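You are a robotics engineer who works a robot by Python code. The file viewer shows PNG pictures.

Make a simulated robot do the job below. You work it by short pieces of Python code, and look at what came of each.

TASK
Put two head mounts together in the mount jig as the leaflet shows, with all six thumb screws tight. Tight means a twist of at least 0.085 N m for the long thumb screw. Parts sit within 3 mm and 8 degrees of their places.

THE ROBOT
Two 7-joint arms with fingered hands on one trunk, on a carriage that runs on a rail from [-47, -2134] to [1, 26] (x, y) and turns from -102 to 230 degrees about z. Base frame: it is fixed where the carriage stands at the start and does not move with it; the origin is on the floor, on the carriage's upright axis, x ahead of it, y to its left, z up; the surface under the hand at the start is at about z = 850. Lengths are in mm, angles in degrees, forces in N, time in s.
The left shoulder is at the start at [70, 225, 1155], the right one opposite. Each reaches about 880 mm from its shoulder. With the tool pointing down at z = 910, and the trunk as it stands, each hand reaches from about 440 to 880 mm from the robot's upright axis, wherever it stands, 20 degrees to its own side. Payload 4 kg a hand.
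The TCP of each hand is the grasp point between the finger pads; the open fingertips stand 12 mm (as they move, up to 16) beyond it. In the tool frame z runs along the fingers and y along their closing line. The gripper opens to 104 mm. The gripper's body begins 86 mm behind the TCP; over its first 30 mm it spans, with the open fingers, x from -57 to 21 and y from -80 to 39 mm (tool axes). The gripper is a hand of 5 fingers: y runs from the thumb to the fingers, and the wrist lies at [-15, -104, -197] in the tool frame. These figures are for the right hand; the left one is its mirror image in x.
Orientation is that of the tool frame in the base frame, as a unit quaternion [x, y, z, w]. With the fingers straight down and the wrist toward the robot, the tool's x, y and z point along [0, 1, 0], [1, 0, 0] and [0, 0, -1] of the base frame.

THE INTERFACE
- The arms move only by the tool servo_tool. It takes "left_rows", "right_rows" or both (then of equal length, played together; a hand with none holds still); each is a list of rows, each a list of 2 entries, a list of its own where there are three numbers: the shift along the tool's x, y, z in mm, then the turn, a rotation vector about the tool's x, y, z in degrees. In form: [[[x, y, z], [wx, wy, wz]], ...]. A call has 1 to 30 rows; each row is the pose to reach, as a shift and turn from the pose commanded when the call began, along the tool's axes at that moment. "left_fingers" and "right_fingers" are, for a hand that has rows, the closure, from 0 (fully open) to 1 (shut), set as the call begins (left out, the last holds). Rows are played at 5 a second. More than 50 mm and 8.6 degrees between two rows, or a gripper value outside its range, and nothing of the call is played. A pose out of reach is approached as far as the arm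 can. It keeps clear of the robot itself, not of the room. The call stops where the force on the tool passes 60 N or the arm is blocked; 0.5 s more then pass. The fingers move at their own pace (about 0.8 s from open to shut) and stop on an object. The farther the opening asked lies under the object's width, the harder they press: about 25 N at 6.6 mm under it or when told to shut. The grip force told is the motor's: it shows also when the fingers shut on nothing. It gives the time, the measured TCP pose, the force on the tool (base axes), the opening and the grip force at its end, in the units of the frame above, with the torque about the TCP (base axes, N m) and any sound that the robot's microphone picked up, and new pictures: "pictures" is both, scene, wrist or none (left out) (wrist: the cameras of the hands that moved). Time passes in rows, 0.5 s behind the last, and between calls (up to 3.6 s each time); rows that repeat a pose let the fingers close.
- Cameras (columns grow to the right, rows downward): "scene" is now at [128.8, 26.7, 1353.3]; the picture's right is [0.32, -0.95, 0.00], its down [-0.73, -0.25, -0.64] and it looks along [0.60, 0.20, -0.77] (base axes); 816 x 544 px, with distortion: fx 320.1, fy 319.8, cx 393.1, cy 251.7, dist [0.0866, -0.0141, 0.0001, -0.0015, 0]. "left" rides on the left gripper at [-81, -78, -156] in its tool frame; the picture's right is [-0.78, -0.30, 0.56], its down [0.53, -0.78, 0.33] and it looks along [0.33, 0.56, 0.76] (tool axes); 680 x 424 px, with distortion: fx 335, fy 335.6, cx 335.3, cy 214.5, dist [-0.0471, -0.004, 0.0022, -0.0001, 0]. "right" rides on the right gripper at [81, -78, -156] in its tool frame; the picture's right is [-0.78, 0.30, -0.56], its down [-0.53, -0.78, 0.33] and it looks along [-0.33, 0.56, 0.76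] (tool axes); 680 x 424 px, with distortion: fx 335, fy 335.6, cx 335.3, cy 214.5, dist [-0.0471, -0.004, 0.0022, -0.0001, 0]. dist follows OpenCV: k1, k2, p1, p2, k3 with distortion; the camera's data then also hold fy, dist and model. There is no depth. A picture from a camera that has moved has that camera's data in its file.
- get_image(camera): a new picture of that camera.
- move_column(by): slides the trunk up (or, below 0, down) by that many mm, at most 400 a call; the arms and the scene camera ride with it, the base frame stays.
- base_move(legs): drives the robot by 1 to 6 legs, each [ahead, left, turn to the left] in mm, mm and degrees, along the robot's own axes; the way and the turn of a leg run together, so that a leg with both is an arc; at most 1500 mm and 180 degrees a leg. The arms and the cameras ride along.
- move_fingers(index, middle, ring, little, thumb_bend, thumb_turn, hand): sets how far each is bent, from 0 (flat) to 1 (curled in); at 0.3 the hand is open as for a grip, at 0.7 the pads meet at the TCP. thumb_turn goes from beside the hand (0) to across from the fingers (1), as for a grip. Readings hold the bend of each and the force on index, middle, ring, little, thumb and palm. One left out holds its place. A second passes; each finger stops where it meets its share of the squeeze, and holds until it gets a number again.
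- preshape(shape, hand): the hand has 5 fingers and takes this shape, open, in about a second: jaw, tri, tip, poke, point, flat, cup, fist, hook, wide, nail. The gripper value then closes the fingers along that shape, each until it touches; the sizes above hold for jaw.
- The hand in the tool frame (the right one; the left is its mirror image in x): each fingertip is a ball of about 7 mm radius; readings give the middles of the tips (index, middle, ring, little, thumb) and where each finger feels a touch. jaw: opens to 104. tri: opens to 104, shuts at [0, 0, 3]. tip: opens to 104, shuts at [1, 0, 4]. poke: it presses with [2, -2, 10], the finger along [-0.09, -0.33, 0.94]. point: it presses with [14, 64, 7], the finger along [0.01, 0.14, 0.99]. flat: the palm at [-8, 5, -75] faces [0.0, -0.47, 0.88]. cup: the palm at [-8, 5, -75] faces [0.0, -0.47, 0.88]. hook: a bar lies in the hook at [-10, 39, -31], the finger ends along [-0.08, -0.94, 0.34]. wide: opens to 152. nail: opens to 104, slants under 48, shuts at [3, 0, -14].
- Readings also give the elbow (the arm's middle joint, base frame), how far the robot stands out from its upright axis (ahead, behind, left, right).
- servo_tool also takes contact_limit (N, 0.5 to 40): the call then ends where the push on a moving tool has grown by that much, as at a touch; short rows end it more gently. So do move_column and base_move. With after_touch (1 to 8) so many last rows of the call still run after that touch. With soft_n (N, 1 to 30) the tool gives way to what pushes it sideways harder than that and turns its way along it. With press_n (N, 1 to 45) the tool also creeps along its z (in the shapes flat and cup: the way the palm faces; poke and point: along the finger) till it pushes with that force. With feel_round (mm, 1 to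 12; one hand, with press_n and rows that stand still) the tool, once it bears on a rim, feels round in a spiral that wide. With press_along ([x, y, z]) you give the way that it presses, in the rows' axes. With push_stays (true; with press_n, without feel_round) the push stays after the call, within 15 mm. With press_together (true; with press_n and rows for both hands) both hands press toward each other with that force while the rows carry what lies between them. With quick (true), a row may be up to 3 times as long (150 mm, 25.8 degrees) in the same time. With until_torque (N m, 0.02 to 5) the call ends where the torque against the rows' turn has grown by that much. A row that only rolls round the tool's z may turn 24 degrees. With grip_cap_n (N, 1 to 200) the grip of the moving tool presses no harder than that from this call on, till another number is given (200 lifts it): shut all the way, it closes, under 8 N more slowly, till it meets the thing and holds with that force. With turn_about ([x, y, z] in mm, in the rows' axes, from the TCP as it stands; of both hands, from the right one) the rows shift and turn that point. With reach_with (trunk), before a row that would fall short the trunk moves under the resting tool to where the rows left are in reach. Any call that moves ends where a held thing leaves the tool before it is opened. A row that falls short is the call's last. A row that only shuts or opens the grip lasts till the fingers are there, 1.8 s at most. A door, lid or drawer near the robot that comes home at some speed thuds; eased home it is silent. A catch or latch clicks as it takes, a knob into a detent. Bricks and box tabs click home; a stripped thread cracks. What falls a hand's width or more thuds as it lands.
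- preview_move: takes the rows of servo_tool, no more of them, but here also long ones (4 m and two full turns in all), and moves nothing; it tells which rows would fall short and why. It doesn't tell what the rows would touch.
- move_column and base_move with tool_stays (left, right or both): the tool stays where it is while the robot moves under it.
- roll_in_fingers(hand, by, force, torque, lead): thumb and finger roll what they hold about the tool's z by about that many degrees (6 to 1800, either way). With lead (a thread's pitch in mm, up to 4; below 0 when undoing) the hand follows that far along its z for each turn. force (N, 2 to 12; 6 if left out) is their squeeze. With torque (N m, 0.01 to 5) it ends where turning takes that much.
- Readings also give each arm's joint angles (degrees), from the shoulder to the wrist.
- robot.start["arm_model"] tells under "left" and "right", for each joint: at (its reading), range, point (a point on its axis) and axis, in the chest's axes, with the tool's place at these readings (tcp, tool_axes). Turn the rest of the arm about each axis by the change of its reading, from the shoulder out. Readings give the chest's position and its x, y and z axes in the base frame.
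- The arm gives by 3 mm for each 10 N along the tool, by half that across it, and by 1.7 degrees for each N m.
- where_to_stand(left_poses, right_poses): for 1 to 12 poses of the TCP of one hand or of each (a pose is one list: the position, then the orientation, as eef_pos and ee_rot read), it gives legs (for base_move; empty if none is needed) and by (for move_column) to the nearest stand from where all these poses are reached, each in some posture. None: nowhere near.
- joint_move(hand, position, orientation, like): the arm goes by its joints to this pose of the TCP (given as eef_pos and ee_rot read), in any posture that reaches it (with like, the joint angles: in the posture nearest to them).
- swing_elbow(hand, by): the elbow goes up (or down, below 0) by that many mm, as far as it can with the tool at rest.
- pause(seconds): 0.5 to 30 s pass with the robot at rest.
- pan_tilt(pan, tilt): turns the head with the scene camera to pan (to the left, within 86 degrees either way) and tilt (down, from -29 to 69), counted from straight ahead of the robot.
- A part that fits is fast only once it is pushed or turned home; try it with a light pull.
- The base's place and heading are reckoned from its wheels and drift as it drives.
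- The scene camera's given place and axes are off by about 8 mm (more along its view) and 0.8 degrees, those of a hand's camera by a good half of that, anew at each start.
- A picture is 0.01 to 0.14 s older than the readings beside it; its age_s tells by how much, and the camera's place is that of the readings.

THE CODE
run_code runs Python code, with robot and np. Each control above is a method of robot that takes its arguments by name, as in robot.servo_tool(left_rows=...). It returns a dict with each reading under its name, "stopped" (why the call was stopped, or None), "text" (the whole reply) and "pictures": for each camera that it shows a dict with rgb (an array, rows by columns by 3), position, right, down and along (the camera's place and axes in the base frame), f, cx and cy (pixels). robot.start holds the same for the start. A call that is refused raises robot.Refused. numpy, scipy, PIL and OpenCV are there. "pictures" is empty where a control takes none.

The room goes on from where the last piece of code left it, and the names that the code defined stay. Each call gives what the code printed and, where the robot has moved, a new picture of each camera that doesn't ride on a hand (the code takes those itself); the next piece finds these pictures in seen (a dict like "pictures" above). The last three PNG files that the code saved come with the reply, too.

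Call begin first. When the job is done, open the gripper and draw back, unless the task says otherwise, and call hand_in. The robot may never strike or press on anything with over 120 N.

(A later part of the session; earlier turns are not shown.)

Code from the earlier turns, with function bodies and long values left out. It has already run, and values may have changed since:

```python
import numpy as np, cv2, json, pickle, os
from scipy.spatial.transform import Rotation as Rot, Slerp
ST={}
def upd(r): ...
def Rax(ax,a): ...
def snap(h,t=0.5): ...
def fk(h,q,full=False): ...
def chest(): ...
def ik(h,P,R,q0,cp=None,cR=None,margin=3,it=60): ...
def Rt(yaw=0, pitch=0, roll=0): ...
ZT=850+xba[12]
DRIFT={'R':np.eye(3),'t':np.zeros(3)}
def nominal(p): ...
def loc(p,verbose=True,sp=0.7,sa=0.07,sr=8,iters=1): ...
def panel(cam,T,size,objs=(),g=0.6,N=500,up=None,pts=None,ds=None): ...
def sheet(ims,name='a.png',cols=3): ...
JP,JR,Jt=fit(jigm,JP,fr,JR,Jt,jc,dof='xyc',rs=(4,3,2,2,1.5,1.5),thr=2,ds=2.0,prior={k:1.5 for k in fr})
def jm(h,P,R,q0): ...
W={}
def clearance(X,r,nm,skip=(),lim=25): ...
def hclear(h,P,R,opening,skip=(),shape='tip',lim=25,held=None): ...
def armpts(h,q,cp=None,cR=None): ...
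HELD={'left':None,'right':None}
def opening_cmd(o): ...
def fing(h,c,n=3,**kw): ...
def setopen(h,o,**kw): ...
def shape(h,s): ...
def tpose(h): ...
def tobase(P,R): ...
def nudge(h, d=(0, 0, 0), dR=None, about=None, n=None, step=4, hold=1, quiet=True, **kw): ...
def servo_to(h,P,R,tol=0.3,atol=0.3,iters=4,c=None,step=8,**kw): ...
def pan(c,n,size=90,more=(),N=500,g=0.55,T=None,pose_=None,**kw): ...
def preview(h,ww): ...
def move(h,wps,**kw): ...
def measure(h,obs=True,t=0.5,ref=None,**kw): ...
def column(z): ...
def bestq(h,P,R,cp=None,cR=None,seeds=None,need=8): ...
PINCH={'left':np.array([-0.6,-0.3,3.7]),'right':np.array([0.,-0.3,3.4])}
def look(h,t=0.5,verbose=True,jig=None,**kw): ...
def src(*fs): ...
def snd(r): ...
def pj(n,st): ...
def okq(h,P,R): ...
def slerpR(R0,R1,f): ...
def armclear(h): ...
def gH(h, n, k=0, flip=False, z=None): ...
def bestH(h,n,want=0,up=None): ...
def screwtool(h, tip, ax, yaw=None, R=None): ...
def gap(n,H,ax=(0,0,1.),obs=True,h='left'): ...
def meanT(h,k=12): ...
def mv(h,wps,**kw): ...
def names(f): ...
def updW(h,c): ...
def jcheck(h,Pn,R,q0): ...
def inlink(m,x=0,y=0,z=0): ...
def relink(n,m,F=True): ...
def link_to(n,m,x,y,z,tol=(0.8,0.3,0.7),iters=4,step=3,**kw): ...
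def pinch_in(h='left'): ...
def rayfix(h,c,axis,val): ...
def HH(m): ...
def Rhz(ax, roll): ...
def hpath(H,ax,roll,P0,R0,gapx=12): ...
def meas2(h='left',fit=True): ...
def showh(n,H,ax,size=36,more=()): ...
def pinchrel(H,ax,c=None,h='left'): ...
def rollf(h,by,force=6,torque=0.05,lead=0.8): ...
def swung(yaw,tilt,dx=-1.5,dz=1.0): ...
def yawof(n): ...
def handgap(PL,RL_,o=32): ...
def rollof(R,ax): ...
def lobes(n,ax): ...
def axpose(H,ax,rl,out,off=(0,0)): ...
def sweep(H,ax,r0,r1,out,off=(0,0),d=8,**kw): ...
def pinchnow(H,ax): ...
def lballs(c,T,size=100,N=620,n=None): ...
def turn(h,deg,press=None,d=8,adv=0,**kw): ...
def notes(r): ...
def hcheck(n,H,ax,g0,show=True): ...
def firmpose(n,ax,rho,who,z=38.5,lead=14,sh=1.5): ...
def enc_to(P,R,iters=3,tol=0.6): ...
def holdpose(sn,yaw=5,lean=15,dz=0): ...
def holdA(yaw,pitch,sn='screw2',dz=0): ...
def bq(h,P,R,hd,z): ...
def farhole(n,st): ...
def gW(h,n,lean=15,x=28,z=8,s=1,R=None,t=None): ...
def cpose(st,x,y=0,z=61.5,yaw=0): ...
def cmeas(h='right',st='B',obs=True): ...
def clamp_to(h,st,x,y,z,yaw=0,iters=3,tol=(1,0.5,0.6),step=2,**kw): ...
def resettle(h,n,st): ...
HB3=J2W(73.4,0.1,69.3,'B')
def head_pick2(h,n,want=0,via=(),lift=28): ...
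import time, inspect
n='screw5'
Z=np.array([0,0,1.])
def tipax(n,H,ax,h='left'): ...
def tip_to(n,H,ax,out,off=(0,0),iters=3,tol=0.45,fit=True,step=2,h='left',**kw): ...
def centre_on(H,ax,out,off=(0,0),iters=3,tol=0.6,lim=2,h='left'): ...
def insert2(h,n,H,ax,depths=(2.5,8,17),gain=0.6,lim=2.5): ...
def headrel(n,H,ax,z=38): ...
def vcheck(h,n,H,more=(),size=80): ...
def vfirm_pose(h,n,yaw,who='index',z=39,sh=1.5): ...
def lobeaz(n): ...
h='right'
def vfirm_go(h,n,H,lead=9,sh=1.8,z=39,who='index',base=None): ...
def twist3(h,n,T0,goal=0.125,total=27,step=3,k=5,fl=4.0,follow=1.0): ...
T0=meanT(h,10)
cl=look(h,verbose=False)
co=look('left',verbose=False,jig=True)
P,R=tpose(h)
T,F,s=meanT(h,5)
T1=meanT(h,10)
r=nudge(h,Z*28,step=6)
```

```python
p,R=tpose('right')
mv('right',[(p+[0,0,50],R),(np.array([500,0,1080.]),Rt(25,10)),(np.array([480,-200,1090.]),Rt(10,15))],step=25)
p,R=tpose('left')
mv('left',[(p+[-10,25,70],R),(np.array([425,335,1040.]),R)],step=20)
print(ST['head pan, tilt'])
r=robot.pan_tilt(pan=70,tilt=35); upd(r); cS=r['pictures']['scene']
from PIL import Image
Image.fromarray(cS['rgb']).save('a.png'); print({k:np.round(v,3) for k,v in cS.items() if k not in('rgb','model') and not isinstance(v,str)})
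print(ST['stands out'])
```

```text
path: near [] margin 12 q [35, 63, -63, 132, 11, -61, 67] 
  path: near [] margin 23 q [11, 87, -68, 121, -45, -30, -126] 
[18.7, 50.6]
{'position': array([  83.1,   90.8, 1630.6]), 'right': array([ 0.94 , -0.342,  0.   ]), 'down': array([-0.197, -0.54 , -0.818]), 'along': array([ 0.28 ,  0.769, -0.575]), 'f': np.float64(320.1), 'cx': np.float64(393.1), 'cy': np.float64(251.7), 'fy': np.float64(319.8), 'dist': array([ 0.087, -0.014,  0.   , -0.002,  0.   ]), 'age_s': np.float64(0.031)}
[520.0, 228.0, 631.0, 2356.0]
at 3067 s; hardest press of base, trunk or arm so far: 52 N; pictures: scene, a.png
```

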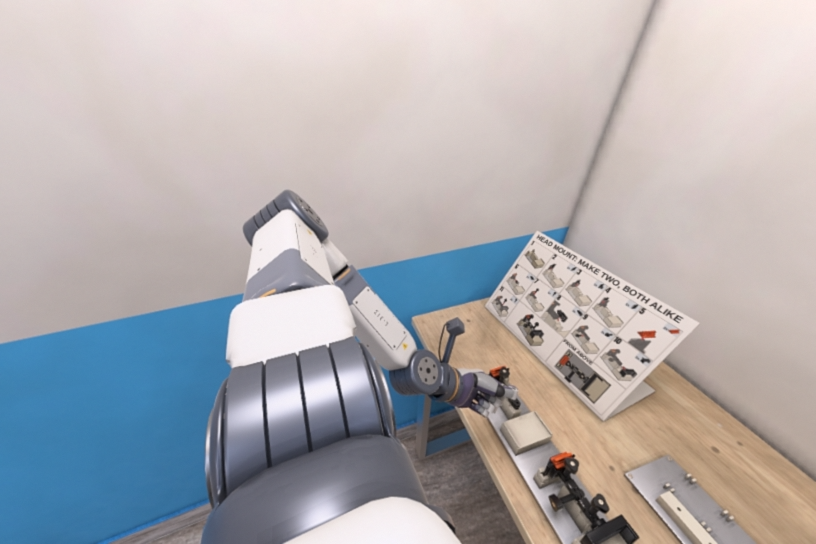

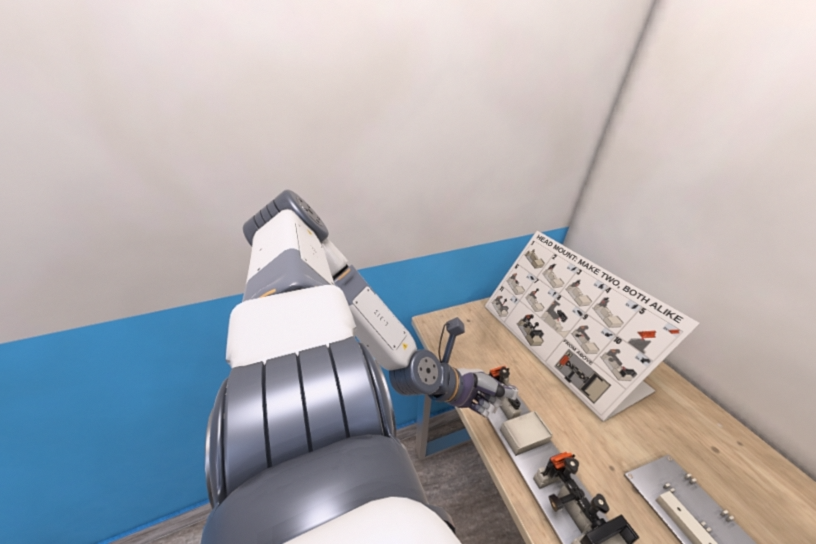

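```python
def rayz(c,uv,z):
    K=np.array([[c['f'],0,c['cx']],[0,c['fy'],c['cy']],[0,0,1.]]); p=cv2.undistortPoints(np.array([[uv]],float),K,np.array(c['dist'],float))[0,0]
    d=np.array(c['right'])*p[0]+np.array(c['down'])*p[1]+np.array(c['along']); o_=np.array(c['position']); return o_+d*(z-o_[2])/d[2]
for uv in ((112,542),(205,504),(405,428)): print(rayz(cS,uv,0).round())
print('table corner',rayz(cS,(412,318),ZT).round())
r=robot.pan_tilt(pan=18.7,tilt=50.6); upd(r)
print(DRIFT)
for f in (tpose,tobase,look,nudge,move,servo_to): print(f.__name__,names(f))
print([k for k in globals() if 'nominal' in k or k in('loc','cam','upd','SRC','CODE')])
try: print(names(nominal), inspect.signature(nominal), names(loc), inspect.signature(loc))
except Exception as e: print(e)
```

```text
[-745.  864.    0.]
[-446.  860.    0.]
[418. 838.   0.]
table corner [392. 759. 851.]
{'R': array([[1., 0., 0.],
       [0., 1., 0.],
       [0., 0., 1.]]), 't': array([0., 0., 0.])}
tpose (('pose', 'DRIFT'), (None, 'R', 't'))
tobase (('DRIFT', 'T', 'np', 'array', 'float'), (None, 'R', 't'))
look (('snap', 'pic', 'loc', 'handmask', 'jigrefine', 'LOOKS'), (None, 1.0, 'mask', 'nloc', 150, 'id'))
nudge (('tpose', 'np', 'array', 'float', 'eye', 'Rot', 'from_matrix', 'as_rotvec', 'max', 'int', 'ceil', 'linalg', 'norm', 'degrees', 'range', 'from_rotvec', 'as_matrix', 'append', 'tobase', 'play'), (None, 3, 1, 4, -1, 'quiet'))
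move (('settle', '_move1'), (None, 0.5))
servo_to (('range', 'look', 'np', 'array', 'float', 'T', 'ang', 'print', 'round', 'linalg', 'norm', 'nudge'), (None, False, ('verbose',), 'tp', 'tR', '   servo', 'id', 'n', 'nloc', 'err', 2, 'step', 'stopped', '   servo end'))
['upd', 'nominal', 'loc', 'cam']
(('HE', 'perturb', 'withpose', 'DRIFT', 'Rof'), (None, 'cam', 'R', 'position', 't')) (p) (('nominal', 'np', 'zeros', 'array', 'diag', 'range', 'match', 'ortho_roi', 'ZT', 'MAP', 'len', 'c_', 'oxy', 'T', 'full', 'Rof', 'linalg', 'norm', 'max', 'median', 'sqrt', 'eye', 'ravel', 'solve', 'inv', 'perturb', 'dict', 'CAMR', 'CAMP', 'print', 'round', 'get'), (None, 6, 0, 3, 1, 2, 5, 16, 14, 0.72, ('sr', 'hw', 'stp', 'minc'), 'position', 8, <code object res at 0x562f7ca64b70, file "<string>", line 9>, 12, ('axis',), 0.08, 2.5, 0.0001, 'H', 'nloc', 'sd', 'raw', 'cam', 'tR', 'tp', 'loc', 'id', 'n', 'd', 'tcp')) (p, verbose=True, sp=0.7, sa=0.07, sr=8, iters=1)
at 3069 s; hardest press of base, trunk or arm so far: 52 N; pictures: scene
```

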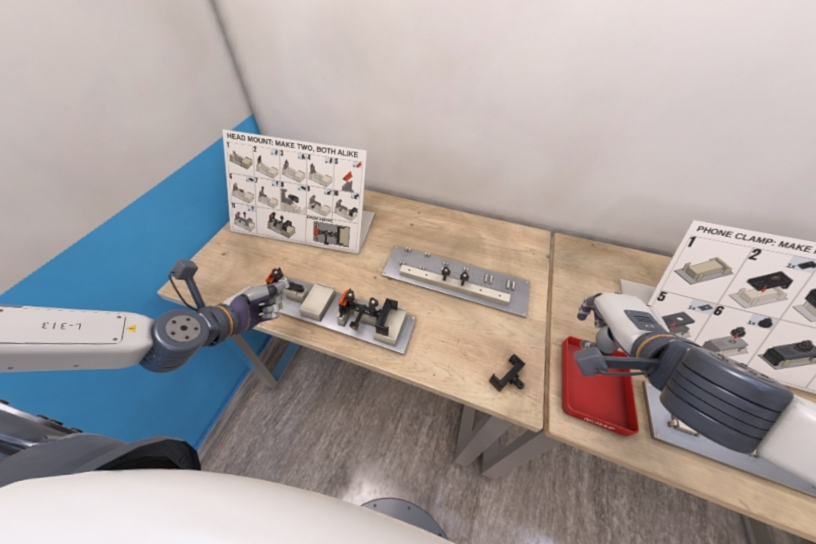

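```python
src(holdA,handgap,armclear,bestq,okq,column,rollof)
HA,axA=HH('link3'); print(HA,axA, W['screw2'][1], lobeaz('screw2'))
print(HB if 'HB' in globals() else None)
```

```text
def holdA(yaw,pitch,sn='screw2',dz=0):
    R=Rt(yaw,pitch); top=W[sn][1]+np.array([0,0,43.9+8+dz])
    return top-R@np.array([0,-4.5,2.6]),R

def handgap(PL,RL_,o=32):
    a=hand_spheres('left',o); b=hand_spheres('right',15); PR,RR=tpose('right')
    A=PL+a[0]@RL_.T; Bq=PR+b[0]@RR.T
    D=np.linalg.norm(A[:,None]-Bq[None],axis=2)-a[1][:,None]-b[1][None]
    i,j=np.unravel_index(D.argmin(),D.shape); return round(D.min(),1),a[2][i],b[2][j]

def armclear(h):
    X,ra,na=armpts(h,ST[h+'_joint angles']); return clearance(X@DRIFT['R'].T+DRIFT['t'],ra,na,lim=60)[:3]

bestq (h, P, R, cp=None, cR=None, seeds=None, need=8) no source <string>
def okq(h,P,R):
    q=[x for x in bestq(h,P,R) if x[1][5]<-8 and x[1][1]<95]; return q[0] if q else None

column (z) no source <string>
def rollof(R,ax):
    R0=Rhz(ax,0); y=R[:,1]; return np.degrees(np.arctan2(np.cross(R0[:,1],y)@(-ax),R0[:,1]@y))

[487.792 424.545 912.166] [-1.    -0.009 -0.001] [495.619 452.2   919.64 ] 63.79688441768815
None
at 3069 s; hardest press of base, trunk or arm so far: 52 N; pictures: none, as the robot has not moved
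```

```python
import dis
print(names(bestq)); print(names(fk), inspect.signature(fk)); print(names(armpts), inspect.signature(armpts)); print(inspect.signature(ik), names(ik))
t0=time.time()
for hd in (30,40,50):
    for z in (1250,1330,1410):
        s='hd %d z %d L:'%(hd,z)
        for rl in (0,-30,-60,-90,-120):
            P,R=axpose(HA,axA,rl,40); b=bq('left',P,R,hd,z); s+=' %s'%(b[0] if b else '-')
        s+='  R:'
        for yaw,pitch in ((70,0),(90,0),(70,20),(90,20),(110,20)):
            P,R=holdA(yaw,pitch); b=bq('right',P,R,hd,z); s+=' %s'%(b[0] if b else '-')
        print(s)
print(time.time()-t0)
```

```text
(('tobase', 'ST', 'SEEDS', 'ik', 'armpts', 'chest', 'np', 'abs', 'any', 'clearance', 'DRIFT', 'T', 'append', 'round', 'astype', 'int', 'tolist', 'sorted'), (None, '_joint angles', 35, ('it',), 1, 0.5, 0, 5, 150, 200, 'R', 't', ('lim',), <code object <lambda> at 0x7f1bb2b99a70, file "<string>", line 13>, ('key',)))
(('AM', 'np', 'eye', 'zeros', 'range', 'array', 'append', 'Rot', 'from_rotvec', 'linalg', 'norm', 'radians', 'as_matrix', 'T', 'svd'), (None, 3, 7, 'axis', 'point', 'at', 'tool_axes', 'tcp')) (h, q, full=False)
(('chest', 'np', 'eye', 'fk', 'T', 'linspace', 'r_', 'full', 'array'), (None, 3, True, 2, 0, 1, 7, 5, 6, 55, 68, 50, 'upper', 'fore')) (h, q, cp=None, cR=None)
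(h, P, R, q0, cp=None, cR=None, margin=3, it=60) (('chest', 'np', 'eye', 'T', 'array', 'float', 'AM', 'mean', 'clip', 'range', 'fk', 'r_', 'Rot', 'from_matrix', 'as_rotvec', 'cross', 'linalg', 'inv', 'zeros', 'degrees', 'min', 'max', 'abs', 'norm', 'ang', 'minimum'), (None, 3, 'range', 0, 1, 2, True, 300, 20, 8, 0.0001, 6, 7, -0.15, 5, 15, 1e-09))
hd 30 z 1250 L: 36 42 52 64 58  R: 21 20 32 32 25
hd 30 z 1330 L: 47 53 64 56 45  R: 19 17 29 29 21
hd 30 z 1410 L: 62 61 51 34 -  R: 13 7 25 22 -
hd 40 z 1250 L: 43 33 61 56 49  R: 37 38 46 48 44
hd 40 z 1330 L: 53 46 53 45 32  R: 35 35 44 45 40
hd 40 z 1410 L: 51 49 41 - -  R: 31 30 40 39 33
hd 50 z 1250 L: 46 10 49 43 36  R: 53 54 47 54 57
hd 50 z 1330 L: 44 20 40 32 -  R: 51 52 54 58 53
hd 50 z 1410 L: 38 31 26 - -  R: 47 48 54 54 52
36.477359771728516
at 3069 s; hardest press of base, trunk or arm so far: 52 N; pictures: none, as the robot has not moved
```

```python
column(1330)
p,R=tpose('left'); print(p.round(),ST['chest position'],tpose('right')[0].round())
for w in (0,-20,-40):
    k,fl=bestH('left','screw3',w); GP,GR=gH('left','screw3',k,fl); print(okq('left',GP,GR),hclear('left',GP,GR,32,skip=('screw3',))[:2])
w=[(np.array([470,330,1060.]),slerpR(R,Rt(-45),0.5)),(np.array([560,250,1070.]),Rt(-40))]
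print(preview('left',w) if False else '')
mv('left',w,step=25,astep=7)
shape('left','tip'); setopen('left',32)
print(ST['left_joint angles'],ST['left_shape'])
```

```text
column [0.3, 0.4, 1333.2] None
[424. 337. 963.] [0.3, 0.4, 1333.2] [ 481. -200. 1014.]
  head pinch yaw 16.6 index on lobe
(37, [70, 14, -97, 70, 36, -68, 89]) []
  head pinch yaw -43.4 thumb on lobe
(45, [59, 22, -74, 67, 63, -45, -2]) [(18.4, 'index', 'screw4'), (18.4, 'index2', 'screw4')]
  head pinch yaw -43.4 thumb on lobe
(45, [59, 22, -74, 67, 63, -45, -2]) [(18.4, 'index', 'screw4'), (18.4, 'index2', 'screw4')]

  path: near [] margin 1 q [99, 62, -113, 104, -91, 37, -171] IKFAIL (array([ 545.,  263., 1068.]), array([  75.,   69.,  -84.,  106.,  -95.,   44., -171.]))
Traceback (most recent call last):
  File "code372", line 7, in <module>
    mv('left',w,step=25,astep=7)
    ~~^^^^^^^^^^^^^^^^^^^^^^^^^^
  File "code177", line 9, in mv
    try: return move(h,wps,**kw)
                ~~~~^^^^^^^^^^^^
  File "code56", line 4, in move
    settle(0.5); return _move1(h,wps,**kw)
                        ~~~~~~^^^^^^^^^^^^
RuntimeError: path not clear
at 3071 s; hardest press of base, trunk or arm so far: 52 N; pictures: scene
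```

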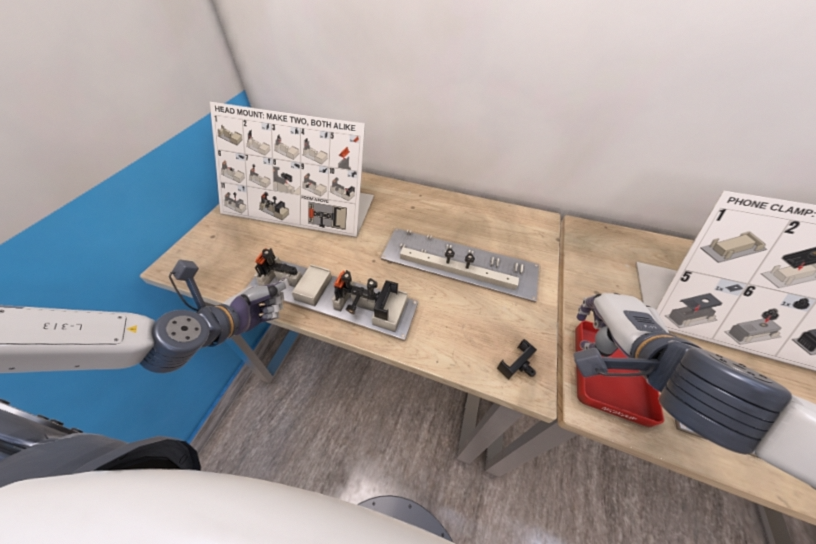

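```python
p,R=tpose('left')
mv('left',[(np.array([450,320,1040.]),R)],step=20)
Pn=np.array([560,230,1060.]); q=okq('left',Pn,Rt(-40)); print(q)
qb=jcheck('left',Pn,Rt(-40),q[1])
```

```text
path: near [] margin 14 q [2, 94, -48, 130, -23, -29, -141] 
(39, [56, 58, -59, 105, 73, -58, 2])
ik [ 56.  58. -59. 105.  73. -58.   2.] (np.float64(1.6077746776921858e-13), np.float64(1.6956982191058768e-14), 39.016307722432046)
    [ 452.  320. 1041.] [(88.8, 'index', 'screw1')]
    [ 491.  355. 1049.] [(64.4, 'index2', 'screw2')]
    [ 519.  385. 1048.] [(50.0, 'index2', 'screw2')]
    [ 538.  402. 1039.] [(54.1, 'index2', 'screw2')]
    [ 549.  401. 1026.] [(75.9, 'index2', 'link1')]
    [ 556.  380. 1016.] [(76.1, 'index3', 'screw1')]
    [ 561.  341. 1015.] [(81.9, 'index2', 'screw1')]
    [ 562.  289. 1029.] [(88.9, 'thumb', 'screw1')]
    [ 560.  230. 1060.] [(87.2, 'thumb', 'screw1')]
at 3073 s; hardest press of base, trunk or arm so far: 52 N; pictures: scene
```

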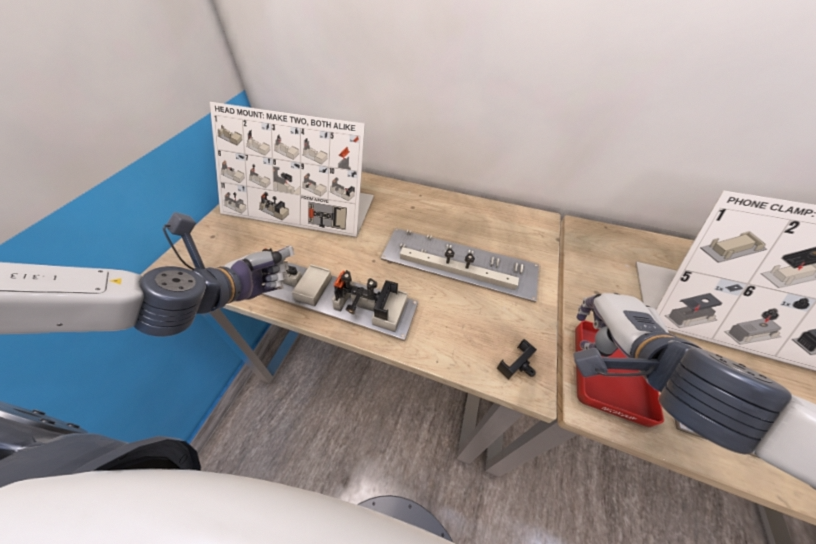

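```python
column(1385)
r=jm('left',Pn+[0,0,52],Rt(-40),qb); notes(r)
column(1330)
shape('left','tip'); setopen('left',32)
print(ST['left_joint angles'],ST['left_shape'],ST['left_eef_pos'])
head_pick2('left','screw3',want=16)
```

```text
column [0.8, 0.5, 1382.4] None
jm [ 56.  58. -59. 105.  73. -59.   2.] 0.0 39
t=3077.1 stop=None | left p=[558.9, 230.2, 1111.2] F=[-0.9, 0.0, 0.1] T=[0.02, 0.03, 0.01] open=0.0 grip=0.1 ff=[0.1, 0.1, 0.0, 0.0, 0.1, 0.1]
   hardest press of base, trunk or arm so far: 52 N
[55.1, 57.6, -57.1, 104.8, 72.8, -59.9, 1.2]
column [-0.6, 0.2, 1334.9] None
[54.9, 57.7, -57.5, 104.7, 72.5, -59.3, 1.0] tip [559.5, 228.9, 1062.2]
  head pinch yaw 16.6 index on lobe
  path: near [] margin 32 q [60, 15, -75, 73, 24, -77, 77] 
loc 1021 left n 917 d [-0.54 -0.06  0.3  -0.09 -0.06 -0.02] sd 0.06 tcp [664.49  58.77 949.8 ]
screw3 fit n=117 good=0.36 rms=0.22 t=[662.43  55.75 880.46] eul=[ 0.2 -0.3 15.1] sd=[0.19 0.23 0.1  0.32 0.31 1.75]
  head pinch yaw 15.1 index on lobe
   servo 1022 n 831 err [-0.39  1.31 -4.09] 0.34
   servo 1023 n 816 err [-0.25  0.1   0.07] 0.25
   grip 10 [4.2, 0.1, 0.1, 0.0, 4.0, 0.0] 18.8 [0.08, 0.08, -0.04] [[0.1, 17.8, 3.9], [0.6, -16.9, 3.0]]
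   grip 14 [5.4, 0.0, 0.0, 0.1, 5.4, 0.0] 17.0 [0.38, -0.05, 0.13] [[0.1, 17.8, 3.9], [0.6, -16.9, 3.0]]
hfit screw3 good 0.41 pinch in part [ 1.24 -0.04 38.26] change rot [ 1.7  0.6 -0. ] pos [ 0.41  0.3  -0.05] sd [0.29 0.33 0.29 0.55 0.47 2.78] {}
[5.9, 0.0, 0.0, 0.0, 6.0, 0.0]
at 3097 s; hardest press of base, trunk or arm so far: 52 N; pictures: scene, a.png
```

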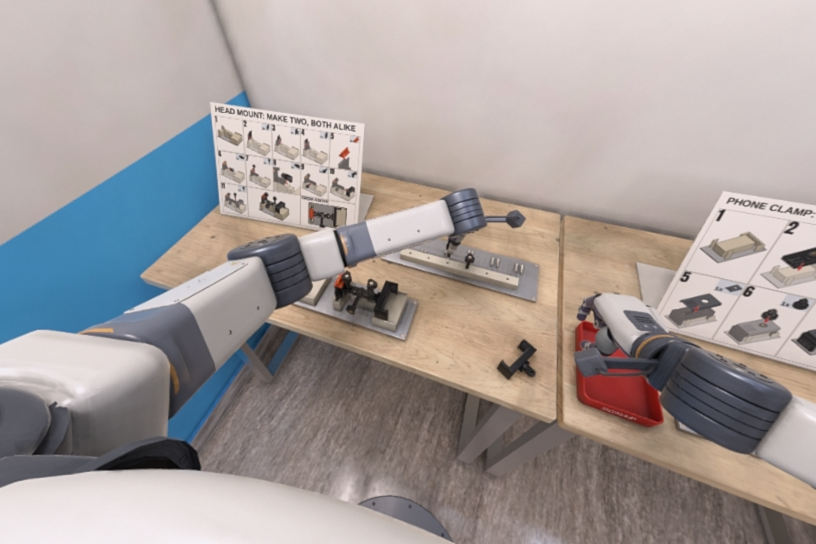

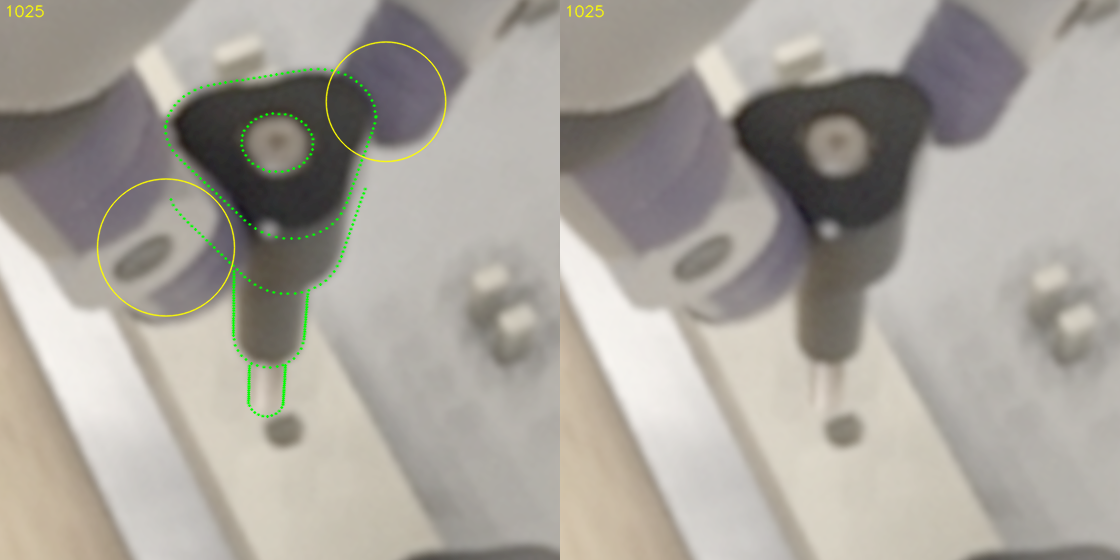

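```python
r=fing('left',opening_cmd(12),5,grip_cap_n=14); print(ST['left_finger forces'],ST['left_opening'])
p,R=tpose('left')
mv('left',[(p+[0,0,70],R),(np.array([620,100,1070.]),Rt(-10)),(np.array([600,120,1070.]),Rt(-30))],step=20,astep=6)
p,R=tpose('right'); mv('right',[(np.array([520,-200,1070.]),Rt(15,15))],step=20)
cL0=look('left',jig=False); cR0=look('right',jig=False)
print(ST['left_finger forces'],ST['left_elbow'],ST['right_elbow'],ST['stands out'],ST['robot x, y, heading'])
r=robot.base_move(legs=[[0,0,35]]); upd(r); print(r['text'][:300]); notes(r)
print(ST['robot x, y, heading'],ST['chest position'],ST['chest axes'],ST['left_eef_pos'],ST['right_eef_pos'],ST['left_finger forces'])
```

```text
[5.8, 0.1, 0.1, 0.0, 6.1, 0.0] 17.0
  path: near [] margin 30 q [66, 41, -69, 100, 57, -64, 28] 
  path: near [] margin 13 q [58, 65, -74, 128, 27, -55, 62] 
loc 1026 left n 1382 d [ 0.14  0.75  1.15 -0.05 -0.11 -0.05] sd 0.09 tcp [ 601.6   120.48 1069.36]
loc 1027 right n 715 d [-0.12 -0.21 -1.24  0.06  0.04 -0.06] sd 0.11 tcp [ 519.78 -200.54 1069.06]
[5.7, 0.1, 0.0, 0.0, 6.0, 0.0] [312.4, 424.5, 1199.4] [208.9, -525.8, 1262.1] [653.0, 228.0, 501.0, 2356.0] [3.7, 1.7, -0.0]
time: 3107.1
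left_eef_pos: [420.1, 447.3, 1069.5]
left_ee_rot: [0.671, 0.741, 0.002, 0.001]
left_wrist_force: [0.5, -0.6, 0.7]
left_wrist_torque: [0.04, 0.02, 0.02]
left_opening: 17.6
left_grip_force: 6.8
left_shape: tip
left_bend: [0.63, 1.0, 1.0, 1.0, 0.64, 1.0]
left_finger forces: [5.2, 0.1, 0.1,
[-1.0, -0.6, 35.3] [0.4, -1.4, 1334.2] [[0.8136, 0.5814, 0.0001], [-0.5814, 0.8136, 0.0007], [0.0003, -0.0006, 1.0]] [420.1, 447.3, 1069.5] [540.5, 139.0, 1069.5] [5.2, 0.1, 0.1, 0.0, 5.7, 0.0]
at 3107 s; hardest press of base, trunk or arm so far: 52 N; pictures: scene
```

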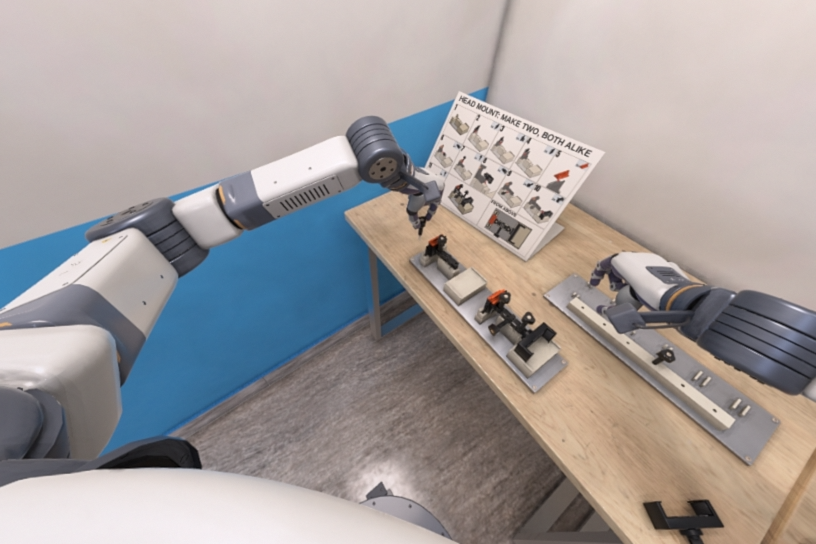

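```python
cp,cR=chest(); print(cp,cR.round(3))
for hh in ('left','right'):
    a=fk(hh,np.array(ST[hh+'_joint angles'])); p_,R_=(a[0],a[1]) if np.shape(a[0])==(3,) else (a[1],a[0]); print(hh,(cp+cR@p_).round(1),ST[hh+'_eef_pos'])
pl=snap('left'); pr=snap('right')
def trial(p,sr):
    try:
        c=loc(p,sp=5,sa=0.6,sr=sr,iters=2); return c
    except Exception as e: print('ERR',e)
print(type(pl), pl.keys() if hasattr(pl,'keys') else None)
```

```text
[   0.4   -1.4 1334.2] [[ 0.814 -0.581  0.   ]
 [ 0.581  0.814 -0.001]
 [ 0.     0.001  1.   ]]
left [ 419.7  446.3 1069.4] [420.1, 447.3, 1069.5]
right [ 539.7  137.6 1069.9] [540.5, 139.0, 1069.5]
<class 'dict'> dict_keys(['position', 'right', 'down', 'along', 'f', 'cx', 'cy', 'fy', 'dist', 'model', 'age_s', 'rgb', 'cam', 'st', 'id'])
at 3108 s; hardest press of base, trunk or arm so far: 52 N; pictures: scene
```

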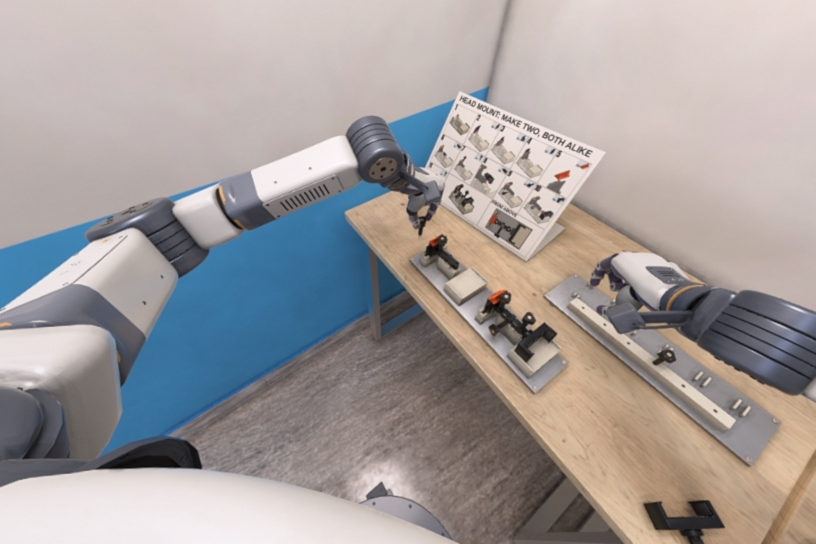

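```python
for p_,hh in ((pl,'left'),(pr,'right')):
    for sr in (10,24):
        c=trial(p_,sr)
        if c: print('   ',hh,sr,'tcp err',(c['tp']-np.array(ST[hh+'_eef_pos'])).round(2),'rot',np.degrees(Rot.from_matrix(c['tR']@tpose(hh)[1].T).as_rotvec()).round(2))
Image.fromarray(np.concatenate([pl['rgb'],pr['rgb']],1)).save('a.png')
```

```text
loc 1028 left n 902 d [-0.69  1.25  0.91  0.02  0.01 -0.02] sd 0.13 tcp [ 419.62  447.89 1069.26]
    left 10 tcp err [ 1.32  0.89 -0.04] rot [ 0.09  0.1  -0.  ]
loc 1028 left n 902 d [-0.69  1.25  0.91  0.02  0.01 -0.02] sd 0.13 tcp [ 419.62  447.88 1069.26]
    left 24 tcp err [ 1.32  0.88 -0.04] rot [ 0.09  0.1  -0.  ]
loc 1029 right n 759 d [ 0.19  0.93  0.43 -0.09  0.03  0.01] sd 0.15 tcp [ 539.51  139.02 1069.44]
    right 10 tcp err [ 1.01 -0.08 -0.26] rot [0.06 0.03 0.03]
loc 1029 right n 759 d [ 0.19  0.93  0.43 -0.09  0.03  0.01] sd 0.15 tcp [ 539.51  139.02 1069.44]
    right 24 tcp err [ 1.01 -0.08 -0.26] rot [0.06 0.03 0.03]
at 3108 s; hardest press of base, trunk or arm so far: 52 N; pictures: a.png
```

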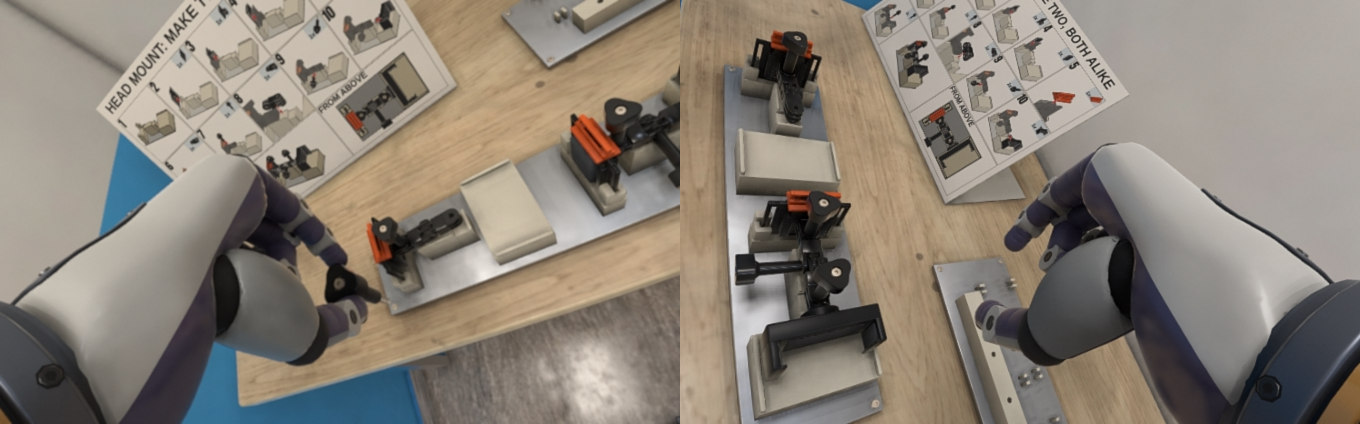

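```python
n='screw3'
cp,cR=chest()
for zc in (1260,1334):
  for rl in (0,-20,-45,-70,-95,-120):
    P,R=axpose(HA,axA,rl,42); cpz=np.r_[cp[:2],zc]; bs=bestq('left',P,R,cp=cpz,cR=cR)
    for b in bs[:1]:
        X_,ra,na=armpts('left',b[1],cp=cpz,cR=cR); el=cR.T@(X_[6]-cpz)
        print(zc,rl,b,'elbow in chest',el.round(),hclear('left',P,R,32,skip=(n,))[:2])
for yaw,pitch in ((40,0),(40,15),(60,0),(60,15),(75,20),(90,20)):
    P,R=holdA(yaw,pitch); print(yaw,pitch,okq('right',P,R),hclear('right',P,R,8,skip=('screw2',))[:2])
```

```text
1260 0 (41, [59, 45, -93, 103, 14, -31, -118]) elbow in chest [ 288.  451. -132.] [(12.4, 'index', 'jig'), (12.4, 'index2', 'jig')]
1260 -20 (45, [60, 47, -93, 99, 39, -16, -126]) elbow in chest [ 283.  460. -124.] [(13.6, 'index', 'jig'), (13.6, 'index2', 'jig')]
1260 -45 (53, [53, 47, -84, 91, -48, 15, -23]) elbow in chest [ 268.  460. -147.] [(18.2, 'index', 'jig'), (19.3, 'index2', 'jig')]
1260 -70 (62, [51, 45, -83, 82, -7, 31, -44]) elbow in chest [ 269.  451. -158.] [(14.1, 'index', 'jig'), (15.1, 'index2', 'jig')]
1260 -95 (62, [38, 39, -65, 72, -8, 47, -30]) elbow in chest [ 246.  425. -212.] [(14.1, 'thumb', 'jig'), (18.7, 'index', 'jig')]
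1260 -120 (53, [29, 30, -50, 63, -7, 59, -15]) elbow in chest [ 228.  382. -258.] [(14.5, 'thumb', 'jig'), (21.3, 'thumb', 'base1')]
1334 0 (52, [50, 40, -91, 92, 3, -25, -114]) elbow in chest [ 279.  428. -176.] [(12.4, 'index', 'jig'), (12.4, 'index2', 'jig')]
1334 -20 (48, [52, 42, -92, 88, 31, -8, -124]) elbow in chest [ 279.  438. -164.] [(13.6, 'index', 'jig'), (13.6, 'index2', 'jig')]
1334 -45 (63, [39, 40, -71, 79, -50, 22, -34]) elbow in chest [ 247.  429. -208.] [(18.2, 'index', 'jig'), (19.3, 'index2', 'jig')]
1334 -70 (60, [41, 37, -74, 68, -14, 38, -47]) elbow in chest [ 260.  414. -210.] [(14.1, 'index', 'jig'), (15.1, 'index2', 'jig')]
1334 -95 (52, [34, 29, -61, 54, -13, 58, -34]) elbow in chest [ 249.  375. -248.] [(14.1, 'thumb', 'jig'), (18.7, 'index', 'jig')]
1334 -120 (38, [31, 20, -50, 40, -10, 73, -20]) elbow in chest [ 248.  327. -272.] [(14.5, 'thumb', 'jig'), (21.3, 'thumb', 'base1')]
40 0 (23, [75, 0, -96, 58, 45, -60, 69]) [(12.3, 'index', 'latch2'), (19.4, 'thumb', 'latch2')]
40 15 (27, [72, 4, -98, 70, 21, -61, 86]) [(16.3, 'index', 'latch2'), (17.9, 'thumb', 'latch2')]
60 0 (27, [77, 4, -99, 60, 56, -47, 47]) [(12.0, 'index', 'latch2'), (20.1, 'index', 'base1')]
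60 15 (33, [61, 10, -79, 72, 22, -47, 53]) [(16.1, 'index', 'latch2'), (19.1, 'thumb', 'latch2')]
75 20 (38, [62, 15, -83, 72, 33, -30, 38]) [(17.4, 'index', 'latch2'), (19.1, 'thumb', 'latch2')]
90 20 (37, [72, 14, -98, 65, 84, -15, -5]) [(17.4, 'index', 'latch2'), (19.3, 'thumb', 'latch2')]
at 3108 s; hardest press of base, trunk or arm so far: 52 N; pictures: none, as the robot has not moved
```

```python
for rl in (10,20,30,40,50):
    P,R=axpose(HA,axA,rl,38); print(rl,hclear('left',P,R,32,skip=(n,))[:3])
for zc in (1180,1230,1400):
    cpz=np.r_[cp[:2],zc]; q=np.array([55,45,-90,100,0,-35,-110.]); s=''
    for rl in ((30,15,0,-15,-30,-45) if zc<1300 else (-90,-75,-60,-45,-30,-15,0)):
        if zc>1300 and rl==-90: q=np.array([34,29,-61,54,-13,58,-34.])
        P,R=axpose(HA,axA,rl,42); o_=ik('left',P,R,q,cp=cpz,cR=cR); q=np.array(o_[0])
        X_,ra,na=armpts('left',q,cp=cpz,cR=cR); el=cR.T@(X_[6]-cpz)
        print(zc,rl,q.round(),round(o_[1],1),round(o_[3]),el.round(),clearance(X_,ra,na,lim=60)[:1])
    P,R=holdA(70,20); print('   right',[b for b in bestq('right',P,R,cp=cpz,cR=cR)][:1])
```

```text
10 [(11.1, 'index', 'jig'), (11.1, 'index2', 'jig'), (15.6, 'index2', 'table')]
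20 [(12.7, 'index', 'jig'), (12.7, 'index2', 'jig'), (14.8, 'ring', 'table')]
30 [(12.5, 'ring', 'table'), (13.3, 'little', 'table'), (15.1, 'index', 'jig')]
40 [(9.0, 'little', 'table'), (11.4, 'ring', 'table'), (18.4, 'index', 'jig')]
50 [(6.1, 'little', 'table'), (11.6, 'ring', 'table'), (16.4, 'index', 'jig')]
1180 30 [  71.   43. -102.  114.    4.  -58. -126.] 0.0 30 [318. 440. -90.] []
1180 15 [  72.   45.  -99.  114.   14.  -47. -122.] 0.0 30 [309. 454. -82.] []
1180 0 [  73.   48.  -99.  112.   24.  -36. -119.] 0.0 32 [300. 465. -74.] []
1180 -15 [  76.   50. -101.  109.   37.  -23. -118.] 0.0 35 [296. 472. -61.] []
1180 -30 [  85.   49. -114.  105.   51.   -7. -115.] 0.0 33 [305. 470. -29.] []
1180 -45 [  89.   48. -121.  101.   31.    9.  -81.] 0.0 26 [310. 466. -16.] []
   right [(40, [74, 17, -76, 84, 39, -49, 41])]
1230 30 [  64.   41. -101.  108.   -3.  -55. -124.] 0.0 36 [ 310.  432. -124.] []
1230 15 [  65.   44.  -99.  108.    6.  -44. -119.] 0.0 36 [ 303.  445. -114.] []
1230 0 [  66.   46.  -98.  107.   16.  -33. -115.] 0.0 37 [ 298.  456. -104.] []
1230 -15 [  70.   48. -102.  104.   27.  -20. -112.] 0.0 40 [297. 462. -89.] []
1230 -30 [  77.   47. -111.  100.   34.   -4. -103.] 0.0 36 [307. 461. -63.] []
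1230 -45 [  76.   47. -112.   95.   19.   10.  -76.] 0.0 35 [306. 462. -65.] []
   right [(40, [74, 17, -85, 82, 36, -42, 49])]
1400 -90 [ 35.  19. -61.  32. -16.  68. -43.] 0.0 30 [ 266.  319. -262.] []
1400 -75 [ 33.  25. -61.  46. -23.  53. -48.] 0.0 44 [ 252.  353. -258.] []
1400 -60 [ 33.  29. -62.  57. -32.  40. -51.] 0.0 52 [ 243.  374. -252.] []
1400 -45 [ 33.  32. -65.  65. -42.  27. -50.] 0.0 55 [ 239.  390. -245.] []
1400 -30 [ 37.  35. -75.  72. -56.  13. -43.] 0.0 58 [ 249.  403. -229.] []
1400 -15 [  52.   35. -102.   77.  -42.   -7.  -52.] 0.0 45 [ 296.  404. -181.] []
1400 0 [  51.   34. -102.   80.  -22.  -20.  -84.] 0.0 45 [ 296.  398. -186.] []
   right [(34, [61, 11, -93, 64, 16, -25, 62])]
at 3108 s; hardest press of base, trunk or arm so far: 52 N; pictures: none, as the robot has not moved
```

```python
def jcheck(h,Pn,R,q0,o=58,skip=()):
    o_=ik(h,*tobase(np.array(Pn,float),R),np.array(q0,float)); qb=np.array(o_[0]); print('ik',qb.round(0),np.round(o_[1:],1))
    qa=np.array(ST[h+'_joint angles']); cp,cR=chest()
    for f in np.linspace(0,1,9):
        a=fk(h,qa+(qb-qa)*f); p,Rr=(a[0],a[1]) if np.shape(a[0])==(3,) else (a[1],a[0]); p=cp+cR@p; Rr=cR@Rr
        print('   ',p.round(0),'z',Rr[:,2].round(2),hclear(h,p,Rr,o,skip=skip,lim=90)[:1])
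    return qb
for hh in ('left','right'):
    p,R=tpose(hh); mv(hh,[(p+[0,0,60],R)],step=20)
column(1240)
print(tpose('left')[0].round(),tpose('right')[0].round(),ST['left_joint angles'],ST['left_finger forces'])
PS_,RS_=screwtool('left',HA+axA*14,axA,R=Rhz(axA,-15)); print(PS_.round(1))
Pn=PS_+[-20,10,110]
qb=jcheck('left',Pn,RS_,[70,48,-102,104,27,-20,-112],o=32,skip=(n,))
```

```text
path: near [] margin 42 q [68, 40, -62, 101, 60, -73, 26] 
  path: near [] margin 13 q [66, 66, -71, 131, 38, -61, 58] 
column [-0.7, 0.0, 1242.5] None
[ 419.  447. 1037.] [ 538.  138. 1038.] [64.3, 38.0, -56.6, 101.5, 57.3, -75.6, 24.0] [5.2, 0.1, 0.0, 0.0, 5.7, 0.0]
[414.2 423.6 911. ]
ik [  84.   59. -104.  119.   48.  -26. -124.] [ 0.   0.  24.8]
    [ 418.  448. 1037.] z [ 0.  0. -1.] [(73.8, 'index', 'screw2')]
    [ 418.  459. 1031.] z [ 0.07  0.25 -0.96] [(69.5, 'index', 'screw2')]
    [ 418.  470. 1027.] z [ 0.19  0.46 -0.87] [(66.3, 'index', 'screw2')]
    [ 419.  477. 1025.] z [ 0.35  0.59 -0.72] [(64.3, 'index', 'screw2')]
    [ 420.  480. 1024.] z [ 0.54  0.63 -0.56] [(63.4, 'index', 'screw2')]
    [ 419.  477. 1024.] z [ 0.72  0.58 -0.39] [(63.7, 'index', 'screw2')]
    [ 416.  468. 1024.] z [ 0.86  0.45 -0.23] [(66.4, 'index', 'screw2')]
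    [ 408.  453. 1023.] z [ 0.96  0.25 -0.11] [(73.5, 'index', 'screw2')]
    [ 394.  434. 1021.] z [ 1.    0.01 -0.02] [(87.2, 'index', 'screw2')]
at 3113 s; hardest press of base, trunk or arm so far: 52 N; pictures: scene
```

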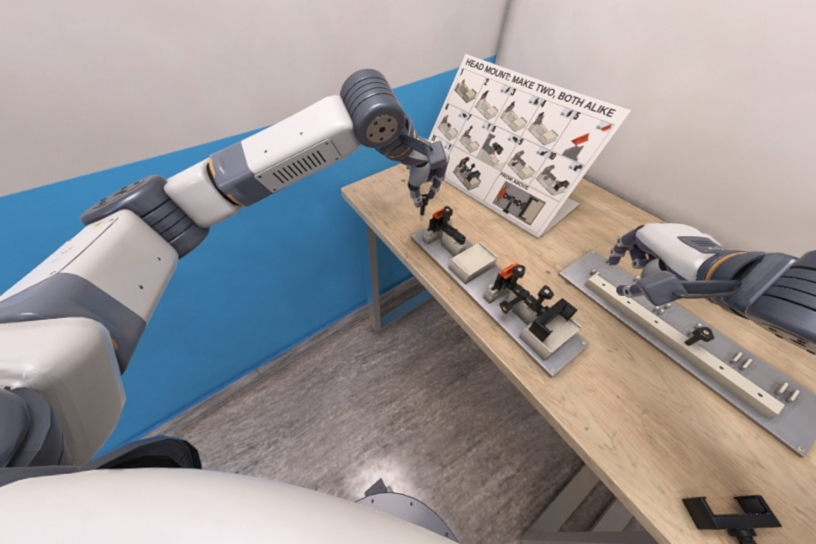

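```python
r=jm('left',Pn,RS_,qb); notes(r); print(ST['left_finger forces'],ST['left_elbow'],ST['chest position'])
for yaw,pitch in ((50,15),(60,20),(75,20),(75,10)):
    P,R=holdA(yaw,pitch); print(yaw,pitch,okq('right',P,R),hclear('right',P,R,8,skip=('screw2',))[:2])
print(ST['right_joint angles'])
cl=look('left',jig=True); updW('left',cl)
sheet([pan(cl,n,90,N=560,g=0.45),panel(cl,HA,160,N=560,g=0.45)],'a.png',2)
```

```text
jm [  82.   59. -101.  119.   49.  -27. -126.] 0.0 25
t=3117.1 stop=None | left p=[393.0, 434.6, 1021.1] F=[0.5, -0.7, -0.2] T=[-0.01, 0.02, 0.01] open=17.7 grip=6.3 ff=[5.7, 0.0, 0.0, 0.0, 5.9, 0.0]
   hardest press of base, trunk or arm so far: 52 N
[81.7, 59.7, -101.5, 119.1, 49.1, -26.8, -126.4]
[5.7, 0.0, 0.0, 0.0, 5.9, 0.0] [-87.3, 564.4, 1211.4] [-0.2, -0.6, 1243.5]
50 15 (33, [83, 10, -98, 80, 33, -58, 77]) [(16.1, 'index', 'latch2'), (18.5, 'thumb', 'latch2')]
60 20 (37, [66, 14, -77, 83, 23, -54, 55]) [(17.4, 'index', 'latch2'), (18.5, 'thumb', 'latch2')]
75 20 (41, [76, 18, -90, 80, 41, -35, 45]) [(17.4, 'index', 'latch2'), (19.1, 'thumb', 'latch2')]
75 10 (36, [72, 13, -78, 74, 52, -48, 26]) [(14.7, 'index', 'latch2'), (20.1, 'thumb', 'latch2')]
[67.7, 66.8, -74.2, 131.1, 37.5, -59.8, 59.4]
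loc 1030 left n 423 d [ 0.96  0.63  0.23 -0.09 -0.06  0.08] sd 0.19 tcp [ 394.08  433.96 1021.14]
at 3118 s; hardest press of base, trunk or arm so far: 52 N; pictures: scene, a.png
```

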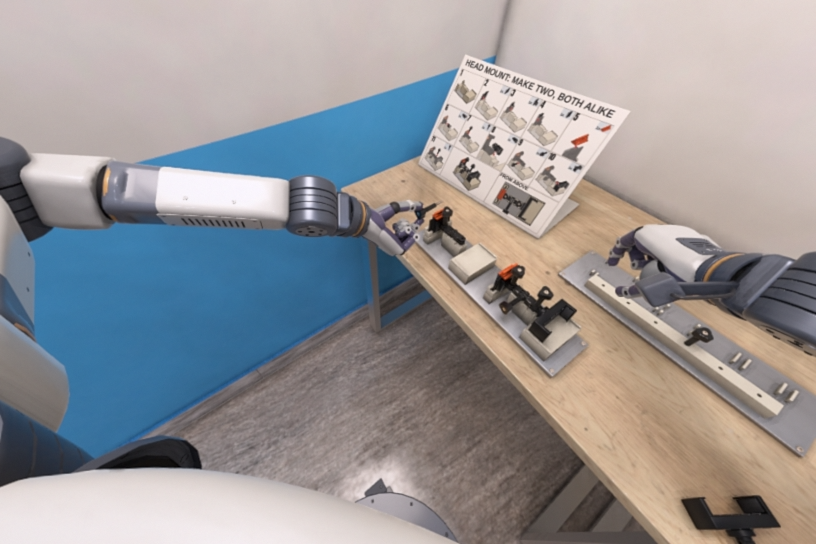

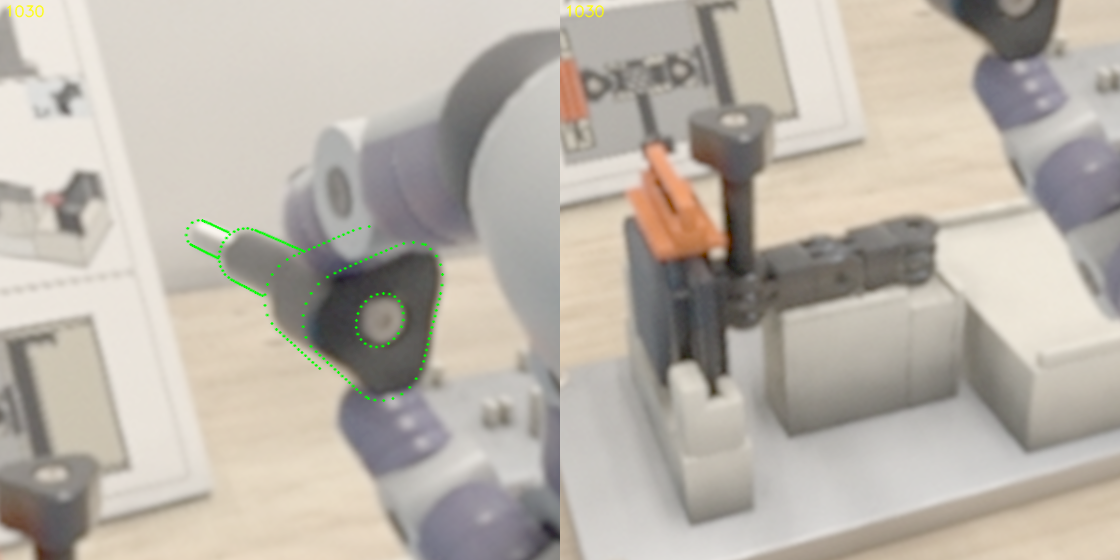

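```python
PS_,RS_=screwtool('left',HA+axA*20,axA,R=Rhz(axA,-15))
mv('left',[(PS_+[-10,0,50],RS_),(PS_,RS_)],step=15)
print(ST['left_joint angles'])
setopen('right',0)
PH,RH=holdA(70,20,dz=14)
mv('right',[(np.array([520,280,1050.]),Rt(50,20)),(PH+[0,0,50],RH),(PH,RH)],step=20,astep=6)
print(ST['right_joint angles'],ST['right_fingertips'],ST['right_finger forces'],ST['right_grip_force'],handgap(*tpose('left')))
meas2('left'); tipax(n,HA,axA)
showh(n,HA,axA,more=('link3','link1','screw2'))
```

```text
path: near [] margin 26 q [64, 52, -98, 108, 28, -21, -116] 
[62.9, 51.8, -96.5, 108.0, 27.5, -21.6, -117.2]
  path: near [(10.8, 'thumb', 'screw2')] margin 14 q [66, 16, -73, 82, 34, -47, 39] 
[71.4, 17.1, -80.8, 83.2, 35.1, -44.6, 45.6] [[4.7, 2.7, 3.7], [-9.0, -1.7, -59.4], [-25.2, -4.2, -65.6], [-36.9, -6.4, -70.5], [-0.2, -6.2, 3.3]] [0.0, 0.0, 0.0, 0.1, 0.0, 0.0] 10.1 (np.float64(73.3), np.str_('thumb'), np.str_('thumb'))
   tip (side,up,out) [ 2.95 -0.09 18.26] tilt deg [-0.8  0.5] F [ 0.1 -0.4  0.2]
at 3128 s; hardest press of base, trunk or arm so far: 52 N; pictures: scene, a.png
```

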